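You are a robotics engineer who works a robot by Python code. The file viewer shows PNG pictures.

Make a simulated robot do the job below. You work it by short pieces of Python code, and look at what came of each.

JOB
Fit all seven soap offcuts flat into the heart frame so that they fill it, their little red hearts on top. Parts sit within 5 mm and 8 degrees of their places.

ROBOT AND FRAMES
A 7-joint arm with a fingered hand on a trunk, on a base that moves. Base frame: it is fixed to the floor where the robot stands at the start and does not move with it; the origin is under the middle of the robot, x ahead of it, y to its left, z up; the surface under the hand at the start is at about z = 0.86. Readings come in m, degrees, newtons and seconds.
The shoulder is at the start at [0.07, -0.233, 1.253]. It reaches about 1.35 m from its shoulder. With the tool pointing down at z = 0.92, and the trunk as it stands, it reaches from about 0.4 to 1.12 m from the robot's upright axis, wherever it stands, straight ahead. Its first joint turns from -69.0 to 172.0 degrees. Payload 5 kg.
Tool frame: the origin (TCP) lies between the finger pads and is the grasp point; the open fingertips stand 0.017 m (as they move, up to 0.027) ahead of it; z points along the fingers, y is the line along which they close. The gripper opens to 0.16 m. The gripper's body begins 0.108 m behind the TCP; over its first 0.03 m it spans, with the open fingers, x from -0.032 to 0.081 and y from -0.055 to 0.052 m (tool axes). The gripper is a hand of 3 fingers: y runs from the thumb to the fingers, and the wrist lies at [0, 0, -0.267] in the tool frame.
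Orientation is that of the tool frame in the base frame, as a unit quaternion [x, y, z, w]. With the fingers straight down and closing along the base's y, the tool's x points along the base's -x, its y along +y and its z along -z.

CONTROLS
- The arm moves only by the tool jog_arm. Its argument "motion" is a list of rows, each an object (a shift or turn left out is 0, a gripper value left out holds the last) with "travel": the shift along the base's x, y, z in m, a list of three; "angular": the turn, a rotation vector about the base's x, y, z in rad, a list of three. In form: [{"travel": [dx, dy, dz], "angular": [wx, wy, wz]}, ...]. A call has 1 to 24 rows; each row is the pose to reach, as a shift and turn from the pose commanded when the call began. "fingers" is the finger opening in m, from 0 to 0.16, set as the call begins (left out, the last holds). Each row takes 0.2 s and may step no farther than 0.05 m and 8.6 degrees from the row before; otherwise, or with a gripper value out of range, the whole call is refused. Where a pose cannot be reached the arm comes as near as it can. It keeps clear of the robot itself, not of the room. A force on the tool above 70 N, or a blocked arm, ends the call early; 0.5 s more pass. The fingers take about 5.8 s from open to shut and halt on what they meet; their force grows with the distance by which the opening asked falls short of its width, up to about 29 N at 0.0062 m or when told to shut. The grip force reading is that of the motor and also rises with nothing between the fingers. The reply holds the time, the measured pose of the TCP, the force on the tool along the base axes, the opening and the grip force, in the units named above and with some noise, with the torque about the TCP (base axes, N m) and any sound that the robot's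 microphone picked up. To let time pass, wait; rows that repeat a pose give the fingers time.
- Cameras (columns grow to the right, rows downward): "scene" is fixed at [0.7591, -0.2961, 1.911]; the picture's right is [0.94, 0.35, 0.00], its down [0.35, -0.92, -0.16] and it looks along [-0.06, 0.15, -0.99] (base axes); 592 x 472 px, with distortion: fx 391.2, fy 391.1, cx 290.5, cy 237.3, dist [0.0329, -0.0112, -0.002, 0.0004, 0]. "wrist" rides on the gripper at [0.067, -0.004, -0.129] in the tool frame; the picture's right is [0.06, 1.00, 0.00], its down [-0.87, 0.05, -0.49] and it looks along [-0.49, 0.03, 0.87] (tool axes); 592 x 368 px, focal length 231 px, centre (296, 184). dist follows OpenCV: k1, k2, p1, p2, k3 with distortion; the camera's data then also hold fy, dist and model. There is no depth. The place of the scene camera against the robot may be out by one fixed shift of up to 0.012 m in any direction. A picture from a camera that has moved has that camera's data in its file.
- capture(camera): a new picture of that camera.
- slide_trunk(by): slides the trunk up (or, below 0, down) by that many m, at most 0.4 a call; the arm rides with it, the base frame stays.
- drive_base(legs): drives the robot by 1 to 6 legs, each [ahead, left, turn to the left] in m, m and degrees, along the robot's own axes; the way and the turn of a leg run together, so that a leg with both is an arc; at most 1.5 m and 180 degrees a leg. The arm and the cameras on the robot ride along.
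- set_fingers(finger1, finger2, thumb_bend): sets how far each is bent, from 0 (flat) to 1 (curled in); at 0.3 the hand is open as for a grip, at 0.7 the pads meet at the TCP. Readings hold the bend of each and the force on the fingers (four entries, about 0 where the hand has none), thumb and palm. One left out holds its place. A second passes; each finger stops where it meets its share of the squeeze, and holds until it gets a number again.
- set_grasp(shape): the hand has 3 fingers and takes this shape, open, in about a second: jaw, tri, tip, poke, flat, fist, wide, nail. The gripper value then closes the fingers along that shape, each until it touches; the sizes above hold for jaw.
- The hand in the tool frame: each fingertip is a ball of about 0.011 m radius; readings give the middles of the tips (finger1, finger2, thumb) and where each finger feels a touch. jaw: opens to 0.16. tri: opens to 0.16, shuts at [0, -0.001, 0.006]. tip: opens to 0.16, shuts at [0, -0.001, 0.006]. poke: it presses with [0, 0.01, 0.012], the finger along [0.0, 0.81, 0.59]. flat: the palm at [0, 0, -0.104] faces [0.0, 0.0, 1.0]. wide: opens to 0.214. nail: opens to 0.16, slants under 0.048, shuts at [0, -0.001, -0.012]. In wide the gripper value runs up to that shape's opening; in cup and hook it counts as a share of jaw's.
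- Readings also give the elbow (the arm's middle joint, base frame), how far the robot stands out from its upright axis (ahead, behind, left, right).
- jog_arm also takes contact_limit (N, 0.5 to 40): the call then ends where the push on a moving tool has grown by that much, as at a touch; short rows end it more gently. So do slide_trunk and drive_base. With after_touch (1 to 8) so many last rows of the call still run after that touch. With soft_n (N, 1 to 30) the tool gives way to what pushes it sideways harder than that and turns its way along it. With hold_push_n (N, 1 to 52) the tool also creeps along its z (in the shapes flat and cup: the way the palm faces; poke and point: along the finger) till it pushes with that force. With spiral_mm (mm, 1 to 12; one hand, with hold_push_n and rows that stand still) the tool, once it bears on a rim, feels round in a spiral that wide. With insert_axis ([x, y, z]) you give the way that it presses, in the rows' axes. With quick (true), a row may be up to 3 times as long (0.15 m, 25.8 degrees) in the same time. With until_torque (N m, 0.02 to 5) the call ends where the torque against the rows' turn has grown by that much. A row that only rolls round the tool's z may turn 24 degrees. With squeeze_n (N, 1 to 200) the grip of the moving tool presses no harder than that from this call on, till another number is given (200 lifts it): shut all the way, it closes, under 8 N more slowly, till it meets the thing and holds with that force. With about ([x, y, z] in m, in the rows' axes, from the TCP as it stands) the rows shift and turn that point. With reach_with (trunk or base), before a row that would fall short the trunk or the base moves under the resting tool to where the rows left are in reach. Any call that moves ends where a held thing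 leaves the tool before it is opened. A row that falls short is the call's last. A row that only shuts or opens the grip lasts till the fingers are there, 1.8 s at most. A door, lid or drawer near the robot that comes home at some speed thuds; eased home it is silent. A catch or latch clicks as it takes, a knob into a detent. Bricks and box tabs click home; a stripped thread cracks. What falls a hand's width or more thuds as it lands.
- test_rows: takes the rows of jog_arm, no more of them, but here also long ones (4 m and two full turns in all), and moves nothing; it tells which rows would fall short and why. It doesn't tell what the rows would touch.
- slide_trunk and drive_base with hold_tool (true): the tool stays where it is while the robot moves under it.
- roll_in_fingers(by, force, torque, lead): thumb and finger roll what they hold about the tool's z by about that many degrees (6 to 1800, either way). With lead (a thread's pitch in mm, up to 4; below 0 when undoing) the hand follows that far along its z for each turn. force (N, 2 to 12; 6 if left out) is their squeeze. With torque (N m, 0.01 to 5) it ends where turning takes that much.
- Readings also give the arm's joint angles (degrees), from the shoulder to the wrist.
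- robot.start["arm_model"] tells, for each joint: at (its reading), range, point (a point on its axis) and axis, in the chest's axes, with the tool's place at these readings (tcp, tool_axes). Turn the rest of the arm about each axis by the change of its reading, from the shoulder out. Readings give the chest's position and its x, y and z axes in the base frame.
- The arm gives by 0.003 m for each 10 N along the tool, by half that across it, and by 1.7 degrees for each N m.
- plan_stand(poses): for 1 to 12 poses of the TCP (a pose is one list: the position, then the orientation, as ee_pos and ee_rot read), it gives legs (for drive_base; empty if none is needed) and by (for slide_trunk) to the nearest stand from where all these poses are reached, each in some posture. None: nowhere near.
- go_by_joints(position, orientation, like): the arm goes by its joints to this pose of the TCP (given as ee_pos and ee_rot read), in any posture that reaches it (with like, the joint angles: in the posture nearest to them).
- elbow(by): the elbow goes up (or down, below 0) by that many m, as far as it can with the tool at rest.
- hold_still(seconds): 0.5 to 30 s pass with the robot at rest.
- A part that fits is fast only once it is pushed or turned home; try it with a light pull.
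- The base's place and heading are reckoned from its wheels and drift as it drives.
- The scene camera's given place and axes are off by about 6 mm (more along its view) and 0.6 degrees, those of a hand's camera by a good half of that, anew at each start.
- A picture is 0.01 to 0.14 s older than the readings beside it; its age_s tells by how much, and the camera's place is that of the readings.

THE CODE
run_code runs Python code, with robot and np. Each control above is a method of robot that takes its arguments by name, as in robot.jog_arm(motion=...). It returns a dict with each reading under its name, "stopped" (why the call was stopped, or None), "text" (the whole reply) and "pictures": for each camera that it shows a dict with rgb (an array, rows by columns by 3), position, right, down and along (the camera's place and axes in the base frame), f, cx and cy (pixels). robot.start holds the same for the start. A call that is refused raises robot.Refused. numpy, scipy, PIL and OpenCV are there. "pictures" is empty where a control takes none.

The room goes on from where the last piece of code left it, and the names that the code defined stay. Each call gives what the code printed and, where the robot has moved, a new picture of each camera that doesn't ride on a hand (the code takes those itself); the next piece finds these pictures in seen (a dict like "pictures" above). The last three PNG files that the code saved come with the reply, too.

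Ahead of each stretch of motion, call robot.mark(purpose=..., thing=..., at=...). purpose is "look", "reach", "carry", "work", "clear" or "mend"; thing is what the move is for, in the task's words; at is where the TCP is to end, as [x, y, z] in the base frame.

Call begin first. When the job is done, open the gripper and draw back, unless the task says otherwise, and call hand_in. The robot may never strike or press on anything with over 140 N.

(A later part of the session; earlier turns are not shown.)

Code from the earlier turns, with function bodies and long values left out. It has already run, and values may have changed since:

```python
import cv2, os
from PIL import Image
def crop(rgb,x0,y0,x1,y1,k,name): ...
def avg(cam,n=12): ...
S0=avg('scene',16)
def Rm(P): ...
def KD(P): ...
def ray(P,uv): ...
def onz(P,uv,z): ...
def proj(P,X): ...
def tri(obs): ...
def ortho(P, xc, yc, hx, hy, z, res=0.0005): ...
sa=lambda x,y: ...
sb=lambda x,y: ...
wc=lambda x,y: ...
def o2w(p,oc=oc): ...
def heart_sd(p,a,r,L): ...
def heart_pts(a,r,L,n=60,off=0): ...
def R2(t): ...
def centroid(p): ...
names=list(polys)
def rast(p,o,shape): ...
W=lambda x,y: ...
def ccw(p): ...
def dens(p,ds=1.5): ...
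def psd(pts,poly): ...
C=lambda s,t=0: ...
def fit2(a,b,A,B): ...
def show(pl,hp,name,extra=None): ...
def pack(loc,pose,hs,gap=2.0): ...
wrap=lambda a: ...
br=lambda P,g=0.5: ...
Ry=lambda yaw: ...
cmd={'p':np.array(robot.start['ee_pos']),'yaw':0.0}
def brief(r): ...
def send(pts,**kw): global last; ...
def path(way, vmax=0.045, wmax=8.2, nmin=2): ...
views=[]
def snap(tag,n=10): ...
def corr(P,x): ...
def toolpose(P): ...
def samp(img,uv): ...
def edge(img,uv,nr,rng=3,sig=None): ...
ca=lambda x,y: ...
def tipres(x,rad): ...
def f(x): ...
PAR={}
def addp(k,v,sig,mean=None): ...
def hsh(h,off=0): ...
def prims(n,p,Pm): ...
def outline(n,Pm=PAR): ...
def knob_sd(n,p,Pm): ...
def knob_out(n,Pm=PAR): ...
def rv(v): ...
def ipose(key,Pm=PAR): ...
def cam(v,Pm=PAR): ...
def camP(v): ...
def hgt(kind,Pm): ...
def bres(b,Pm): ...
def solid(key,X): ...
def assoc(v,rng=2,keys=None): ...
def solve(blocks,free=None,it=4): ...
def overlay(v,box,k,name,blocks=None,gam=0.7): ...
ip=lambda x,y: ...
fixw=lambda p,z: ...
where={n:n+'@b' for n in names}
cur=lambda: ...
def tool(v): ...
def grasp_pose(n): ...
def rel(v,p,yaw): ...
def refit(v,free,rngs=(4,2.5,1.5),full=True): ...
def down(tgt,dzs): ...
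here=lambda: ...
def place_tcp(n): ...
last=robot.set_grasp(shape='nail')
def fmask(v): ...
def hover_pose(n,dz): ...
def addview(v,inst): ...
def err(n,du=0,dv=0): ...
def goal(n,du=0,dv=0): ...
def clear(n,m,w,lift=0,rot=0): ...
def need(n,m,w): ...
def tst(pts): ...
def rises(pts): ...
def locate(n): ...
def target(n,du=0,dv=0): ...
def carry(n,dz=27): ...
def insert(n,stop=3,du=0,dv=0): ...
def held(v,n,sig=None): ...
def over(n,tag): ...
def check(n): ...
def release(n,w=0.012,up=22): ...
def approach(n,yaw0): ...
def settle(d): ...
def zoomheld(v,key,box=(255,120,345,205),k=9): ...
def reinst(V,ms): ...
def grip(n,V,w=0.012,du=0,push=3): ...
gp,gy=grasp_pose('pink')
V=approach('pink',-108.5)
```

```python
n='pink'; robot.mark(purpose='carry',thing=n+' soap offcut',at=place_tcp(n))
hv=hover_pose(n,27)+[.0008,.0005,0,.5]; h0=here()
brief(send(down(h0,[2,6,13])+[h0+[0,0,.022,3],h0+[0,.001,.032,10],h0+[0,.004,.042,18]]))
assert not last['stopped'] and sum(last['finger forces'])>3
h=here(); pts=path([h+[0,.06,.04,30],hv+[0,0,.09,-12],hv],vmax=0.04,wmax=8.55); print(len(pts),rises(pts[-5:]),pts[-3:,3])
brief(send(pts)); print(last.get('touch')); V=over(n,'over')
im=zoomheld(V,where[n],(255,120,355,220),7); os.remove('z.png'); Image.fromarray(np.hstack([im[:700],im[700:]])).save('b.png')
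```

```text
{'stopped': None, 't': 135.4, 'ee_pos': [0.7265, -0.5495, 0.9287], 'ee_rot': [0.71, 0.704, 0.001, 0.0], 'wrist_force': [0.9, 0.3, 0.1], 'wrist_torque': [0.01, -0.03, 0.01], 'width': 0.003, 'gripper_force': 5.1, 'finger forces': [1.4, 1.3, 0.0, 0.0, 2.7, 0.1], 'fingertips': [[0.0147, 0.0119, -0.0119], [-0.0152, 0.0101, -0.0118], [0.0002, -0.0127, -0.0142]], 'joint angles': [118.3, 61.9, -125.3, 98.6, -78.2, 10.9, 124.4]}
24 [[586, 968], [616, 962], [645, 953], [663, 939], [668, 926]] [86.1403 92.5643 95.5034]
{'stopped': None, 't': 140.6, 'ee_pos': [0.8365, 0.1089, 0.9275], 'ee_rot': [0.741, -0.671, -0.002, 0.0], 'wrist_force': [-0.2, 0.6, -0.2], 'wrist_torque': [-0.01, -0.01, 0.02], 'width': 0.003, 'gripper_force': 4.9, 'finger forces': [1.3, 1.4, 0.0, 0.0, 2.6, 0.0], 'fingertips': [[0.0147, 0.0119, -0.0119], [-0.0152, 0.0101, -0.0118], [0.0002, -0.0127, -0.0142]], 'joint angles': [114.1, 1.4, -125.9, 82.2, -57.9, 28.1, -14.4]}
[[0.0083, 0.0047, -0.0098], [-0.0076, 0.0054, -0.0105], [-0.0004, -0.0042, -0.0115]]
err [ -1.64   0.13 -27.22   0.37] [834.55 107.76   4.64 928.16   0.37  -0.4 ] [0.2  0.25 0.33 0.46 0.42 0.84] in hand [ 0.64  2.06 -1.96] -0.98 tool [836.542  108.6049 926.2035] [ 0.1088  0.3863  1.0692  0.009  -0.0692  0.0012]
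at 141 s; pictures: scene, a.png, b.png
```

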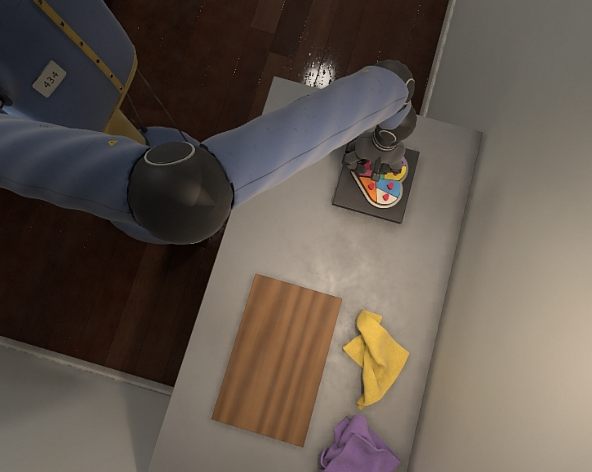

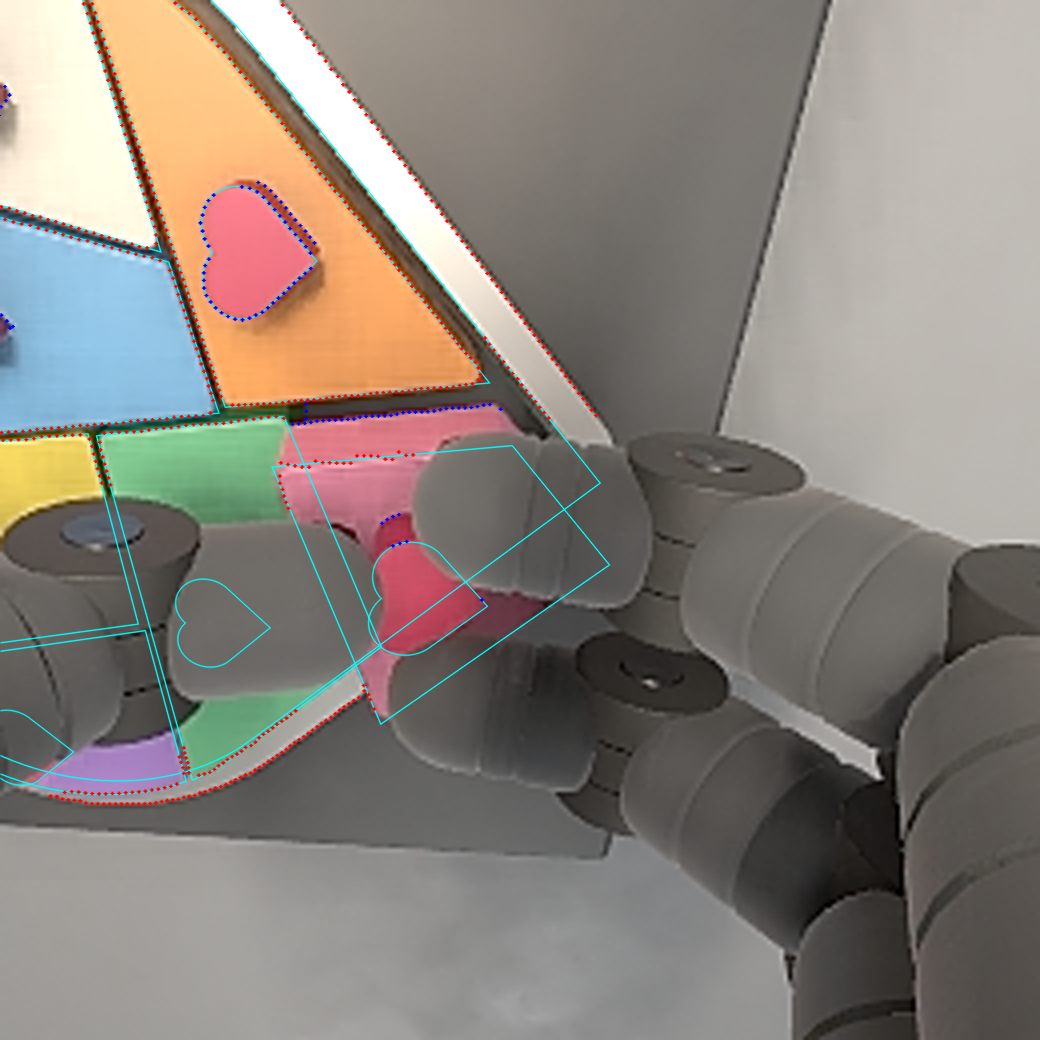

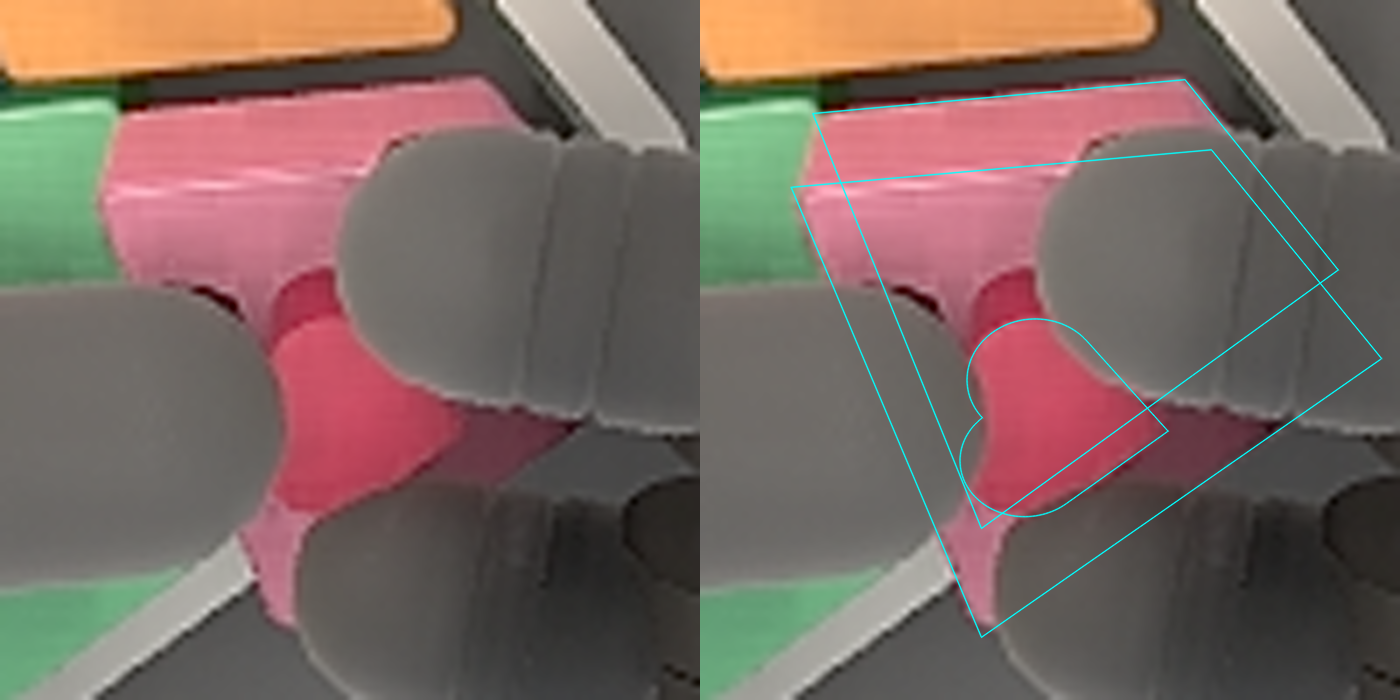

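```python
V=insert('pink',stop=4.5,du=0.4,dv=0)
```

```text
{'stopped': None, 't': 142.4, 'ee_pos': [0.835, 0.1092, 0.9037], 'ee_rot': [0.742, -0.67, -0.002, -0.001], 'wrist_force': [-0.1, 0.4, 0.0], 'wrist_torque': [0.02, 0.0, -0.01], 'width': 0.003, 'gripper_force': 5.0, 'finger forces': [1.3, 1.3, 0.0, 0.1, 2.6, 0.0], 'fingertips': [[0.0147, 0.0119, -0.0119], [-0.0152, 0.0101, -0.0118], [0.0002, -0.0127, -0.0142]], 'joint angles': [112.5, 1.4, -126.2, 82.3, -57.1, 26.6, -14.4]}
[[0.008, 0.0051, -0.0093], [-0.0082, 0.0048, -0.0107], [-0.0005, -0.0037, -0.0104]]
err [ 0.68 -0.58 -4.39 -0.29] [832.03 108.44   5.31 905.4    0.68  -0.46] [0.19 0.23 0.31 0.37 0.6  0.66] in hand [ 0.37  2.08 -1.56] -0.72 tool [834.0642 109.0399 903.8506] [-1.064  -0.6047 -0.7743 -0.0037 -0.1249 -0.0256]
at 142 s; pictures: scene, a.png
```

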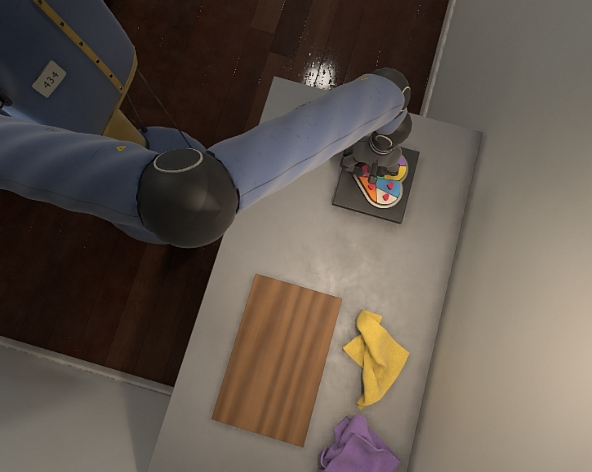

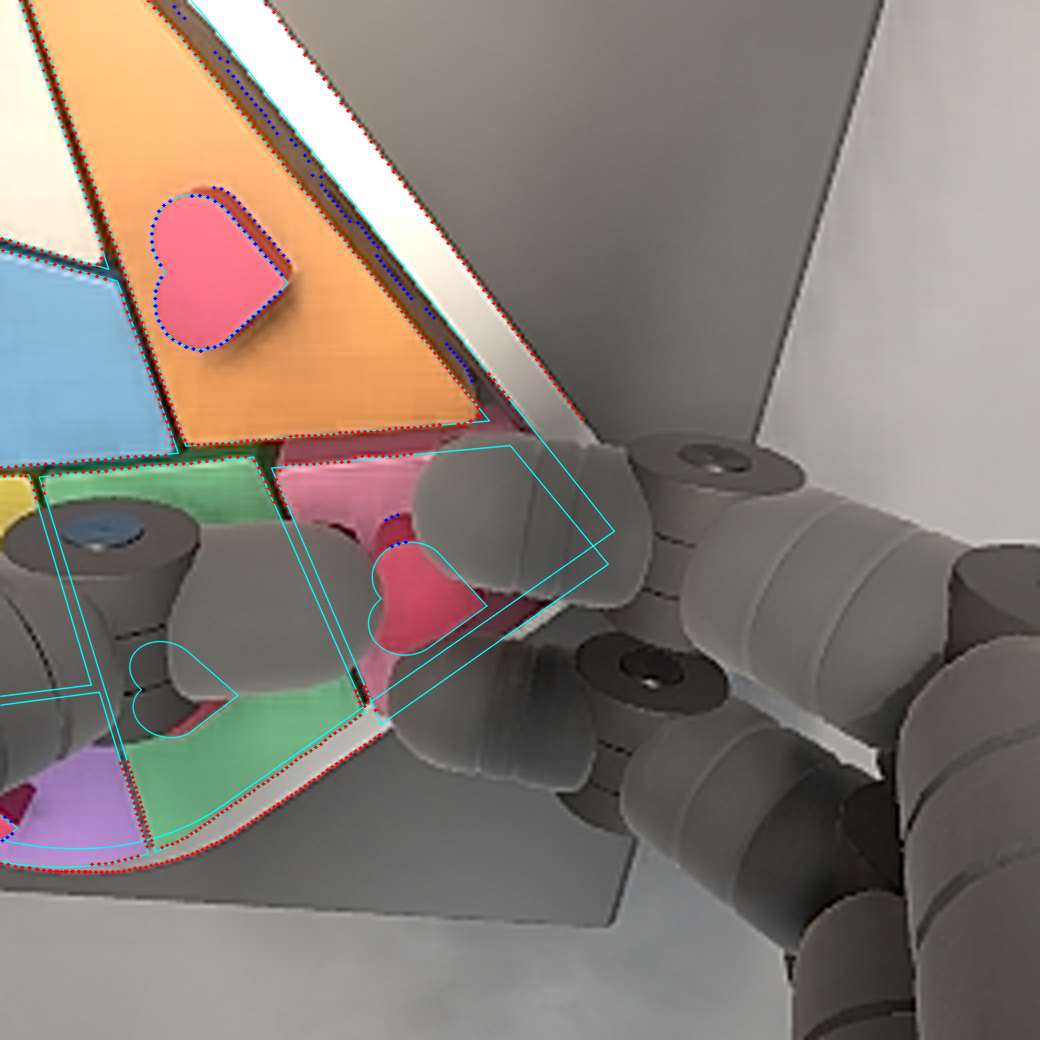

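```python
settle([0.7,-0.6,-1.2,-0.2])
end=np.array([0.77,0.125,1.04])
robot.mark(purpose='clear',thing='pink soap offcut',at=[float(x) for x in end])
brief(send([here()],fingers=0.011)); print(last.get('touch'))
brief(send(down(here(),[2,8,20,36])))
V=check('pink')
h=here(); brief(send(path([h+[0,0,.06,0],np.r_[end,h[3]]],vmax=0.025),fingers=0.16))
V=snap('final',16); addview(V,cur()); refit(V,[],full=False); reinst(V,names)
print({m:PAR[where[m]][3:].round(2) for m in names})
crop(br(V,.75),110,0,330,190,5,'a.png')
S1=avg('scene',12); crop(S1['rgb'],320,125,430,235,8,'b.png')
d=np.abs(S1['rgbf']-S0['rgbf']).mean(2); Image.fromarray(np.clip(d*4,0,255).astype(np.uint8)).save('c.png')
```

```text
{'stopped': None, 't': 143.1, 'ee_pos': [0.8361, 0.1095, 0.9046], 'ee_rot': [0.742, -0.67, -0.002, -0.001], 'wrist_force': [-0.1, 0.2, 0.0], 'wrist_torque': [0.02, 0.0, 0.04], 'width': 0.003, 'gripper_force': 4.7, 'finger forces': [1.3, 1.4, 0.1, 0.0, 2.7, 0.0], 'fingertips': [[0.0147, 0.0119, -0.0119], [-0.0152, 0.0101, -0.0118], [0.0002, -0.0127, -0.0142]], 'joint angles': [112.5, 1.4, -126.2, 82.2, -57.1, 26.6, -14.5]}
{'stopped': None, 't': 144.2, 'ee_pos': [0.8361, 0.1094, 0.9045], 'ee_rot': [0.742, -0.67, -0.002, -0.001], 'wrist_force': [0.1, 0.0, -0.2], 'wrist_torque': [-0.03, -0.03, 0.02], 'width': 0.0103, 'gripper_force': 0.1, 'finger forces': [0.1, 0.0, 0.0, 0.0, 0.0, 0.1], 'fingertips': [[0.015, 0.0147, -0.0117], [-0.0156, 0.0155, -0.0128], [-0.0008, -0.0176, -0.0139]], 'joint angles': [112.5, 1.4, -126.2, 82.2, -57.1, 26.6, -14.5]}
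None
{'stopped': None, 't': 145.5, 'ee_pos': [0.8348, 0.11, 0.9395], 'ee_rot': [0.742, -0.67, -0.002, -0.001], 'wrist_force': [-0.3, -0.9, -0.3], 'wrist_torque': [0.03, -0.01, -0.01], 'width': 0.0109, 'gripper_force': 0.1, 'finger forces': [0.0, 0.1, 0.1, 0.0, 0.0, 0.1], 'fingertips': [[0.0152, 0.0165, -0.0117], [-0.0156, 0.0155, -0.0128], [-0.0008, -0.0176, -0.0139]], 'joint angles': [115.1, 1.5, -125.8, 82.6, -57.8, 28.9, -14.5]}
yellow err [-1.05 -0.27  0.14  0.5 ]
purple err [-0.11 -0.18 -0.13  0.04]
white err [-0.37  0.22  0.47  1.6 ]
blue err [-0.3  -0.16 -0.    0.29]
green err [-0.5  -0.85  0.3  -0.49]
pink err [-0.54 -0.95  0.43 -1.93]
orange err [-0.81  0.32  0.36  0.33]
{'stopped': None, 't': 147.2, 'ee_pos': [0.7698, 0.1248, 1.0417], 'ee_rot': [0.743, -0.669, 0.0, -0.002], 'wrist_force': [-1.0, -0.7, -0.3], 'wrist_torque': [0.0, 0.03, 0.0], 'width': 0.1598, 'gripper_force': 0.0, 'finger forces': [0.1, 0.0, 0.1, 0.0, 0.1, 0.0], 'fingertips': [[0.014, 0.0908, 0.0063], [-0.0152, 0.0901, 0.0063], [0.0004, -0.0927, 0.0053]], 'joint angles': [122.7, 3.6, -119.9, 91.0, -61.6, 31.8, -9.2]}
yellow err [-1.32 -0.36  0.47  0.41]
purple err [-0.25 -0.39  0.39 -0.03]
white err [-0.66  0.24  0.81  1.4 ]
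blue err [-0.89 -0.13  0.27  0.48]
green err [-0.65 -0.95  0.77 -0.53]
pink err [-0.69 -0.92  0.73 -1.88]
orange err [-0.97  0.37  0.79  0.4 ]
{'yellow': array([900.82,   0.05,  -0.08]), 'purple': array([900.91,  -0.09,   0.12]), 'white': array([900.49,   0.28,   0.26]), 'blue': array([901.03,  -0.05,   0.05]), 'green': array([900.53,  -0.07,   0.48]), 'pink': array([900.56,  -0.03,  -0.05]), 'orange': array([900.51,  -0.37,  -0.09])}
at 147 s; pictures: scene, a.png, b.png, c.png
```

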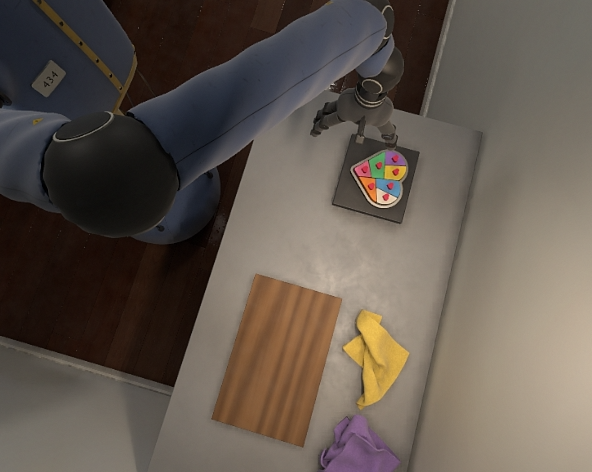

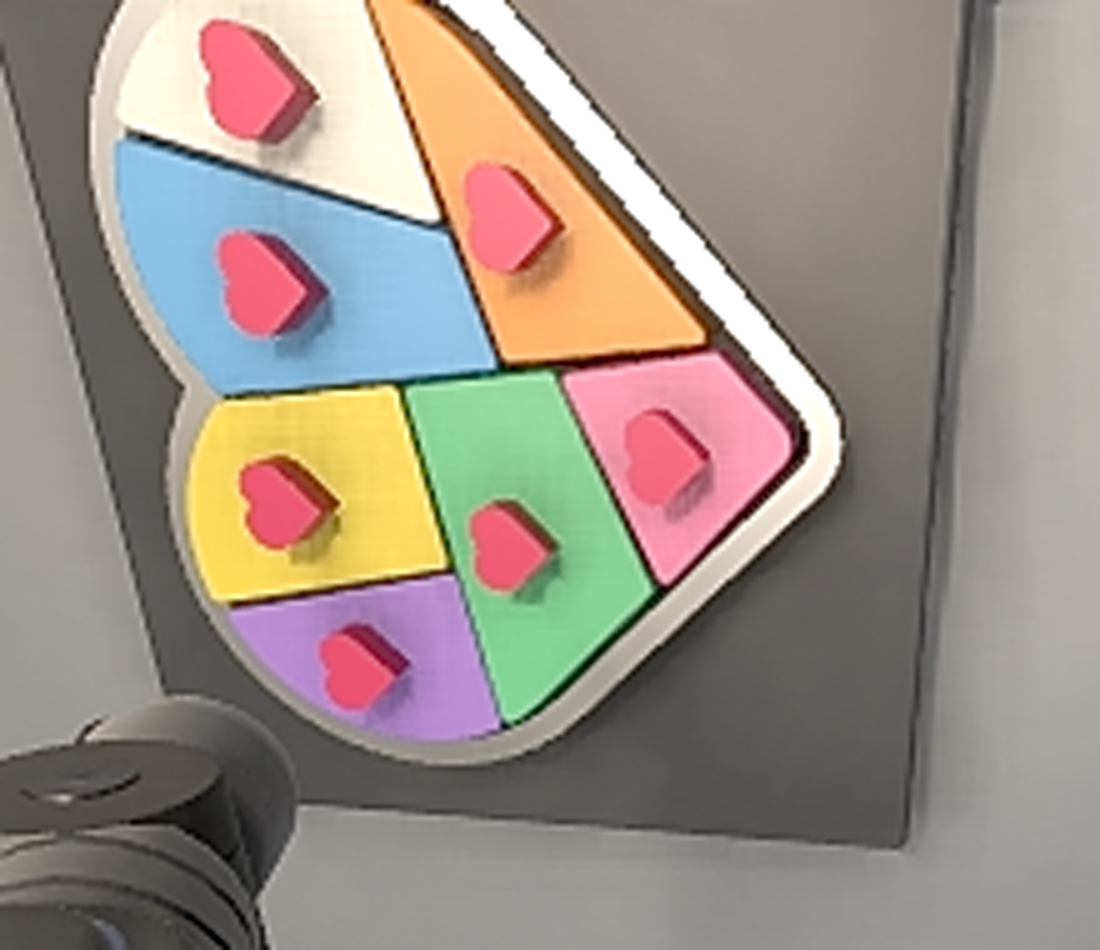

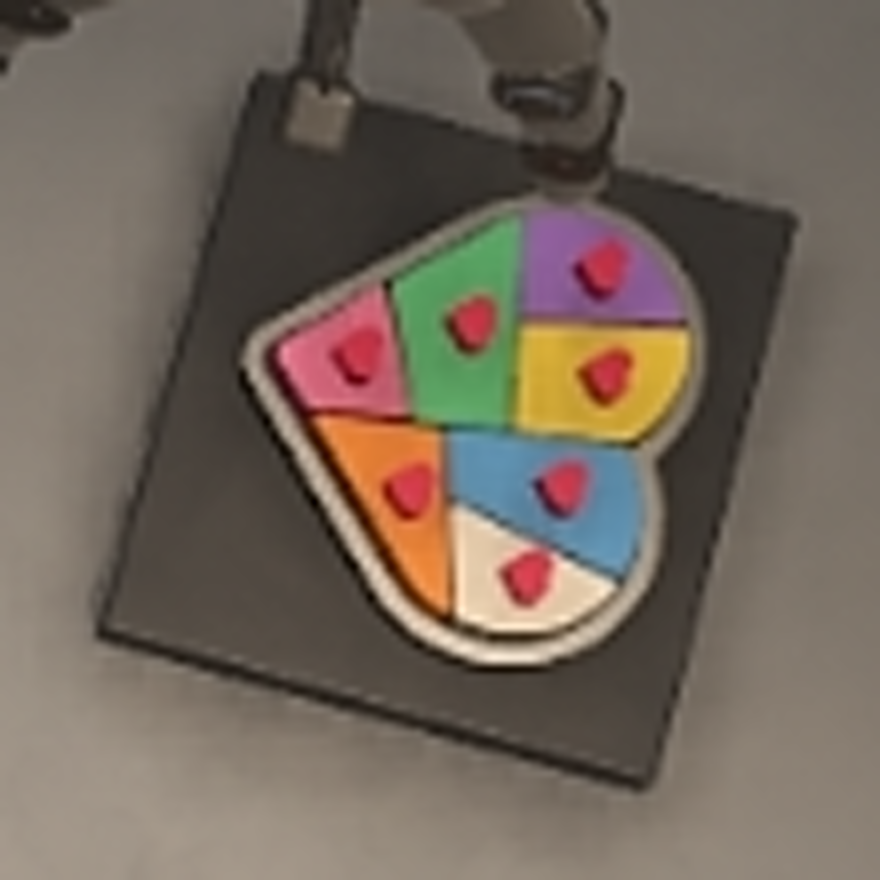

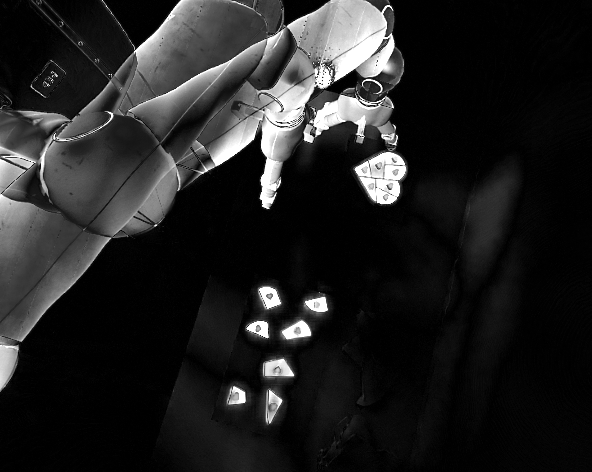

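Request:
hand_in()

```text
Handed in.
```

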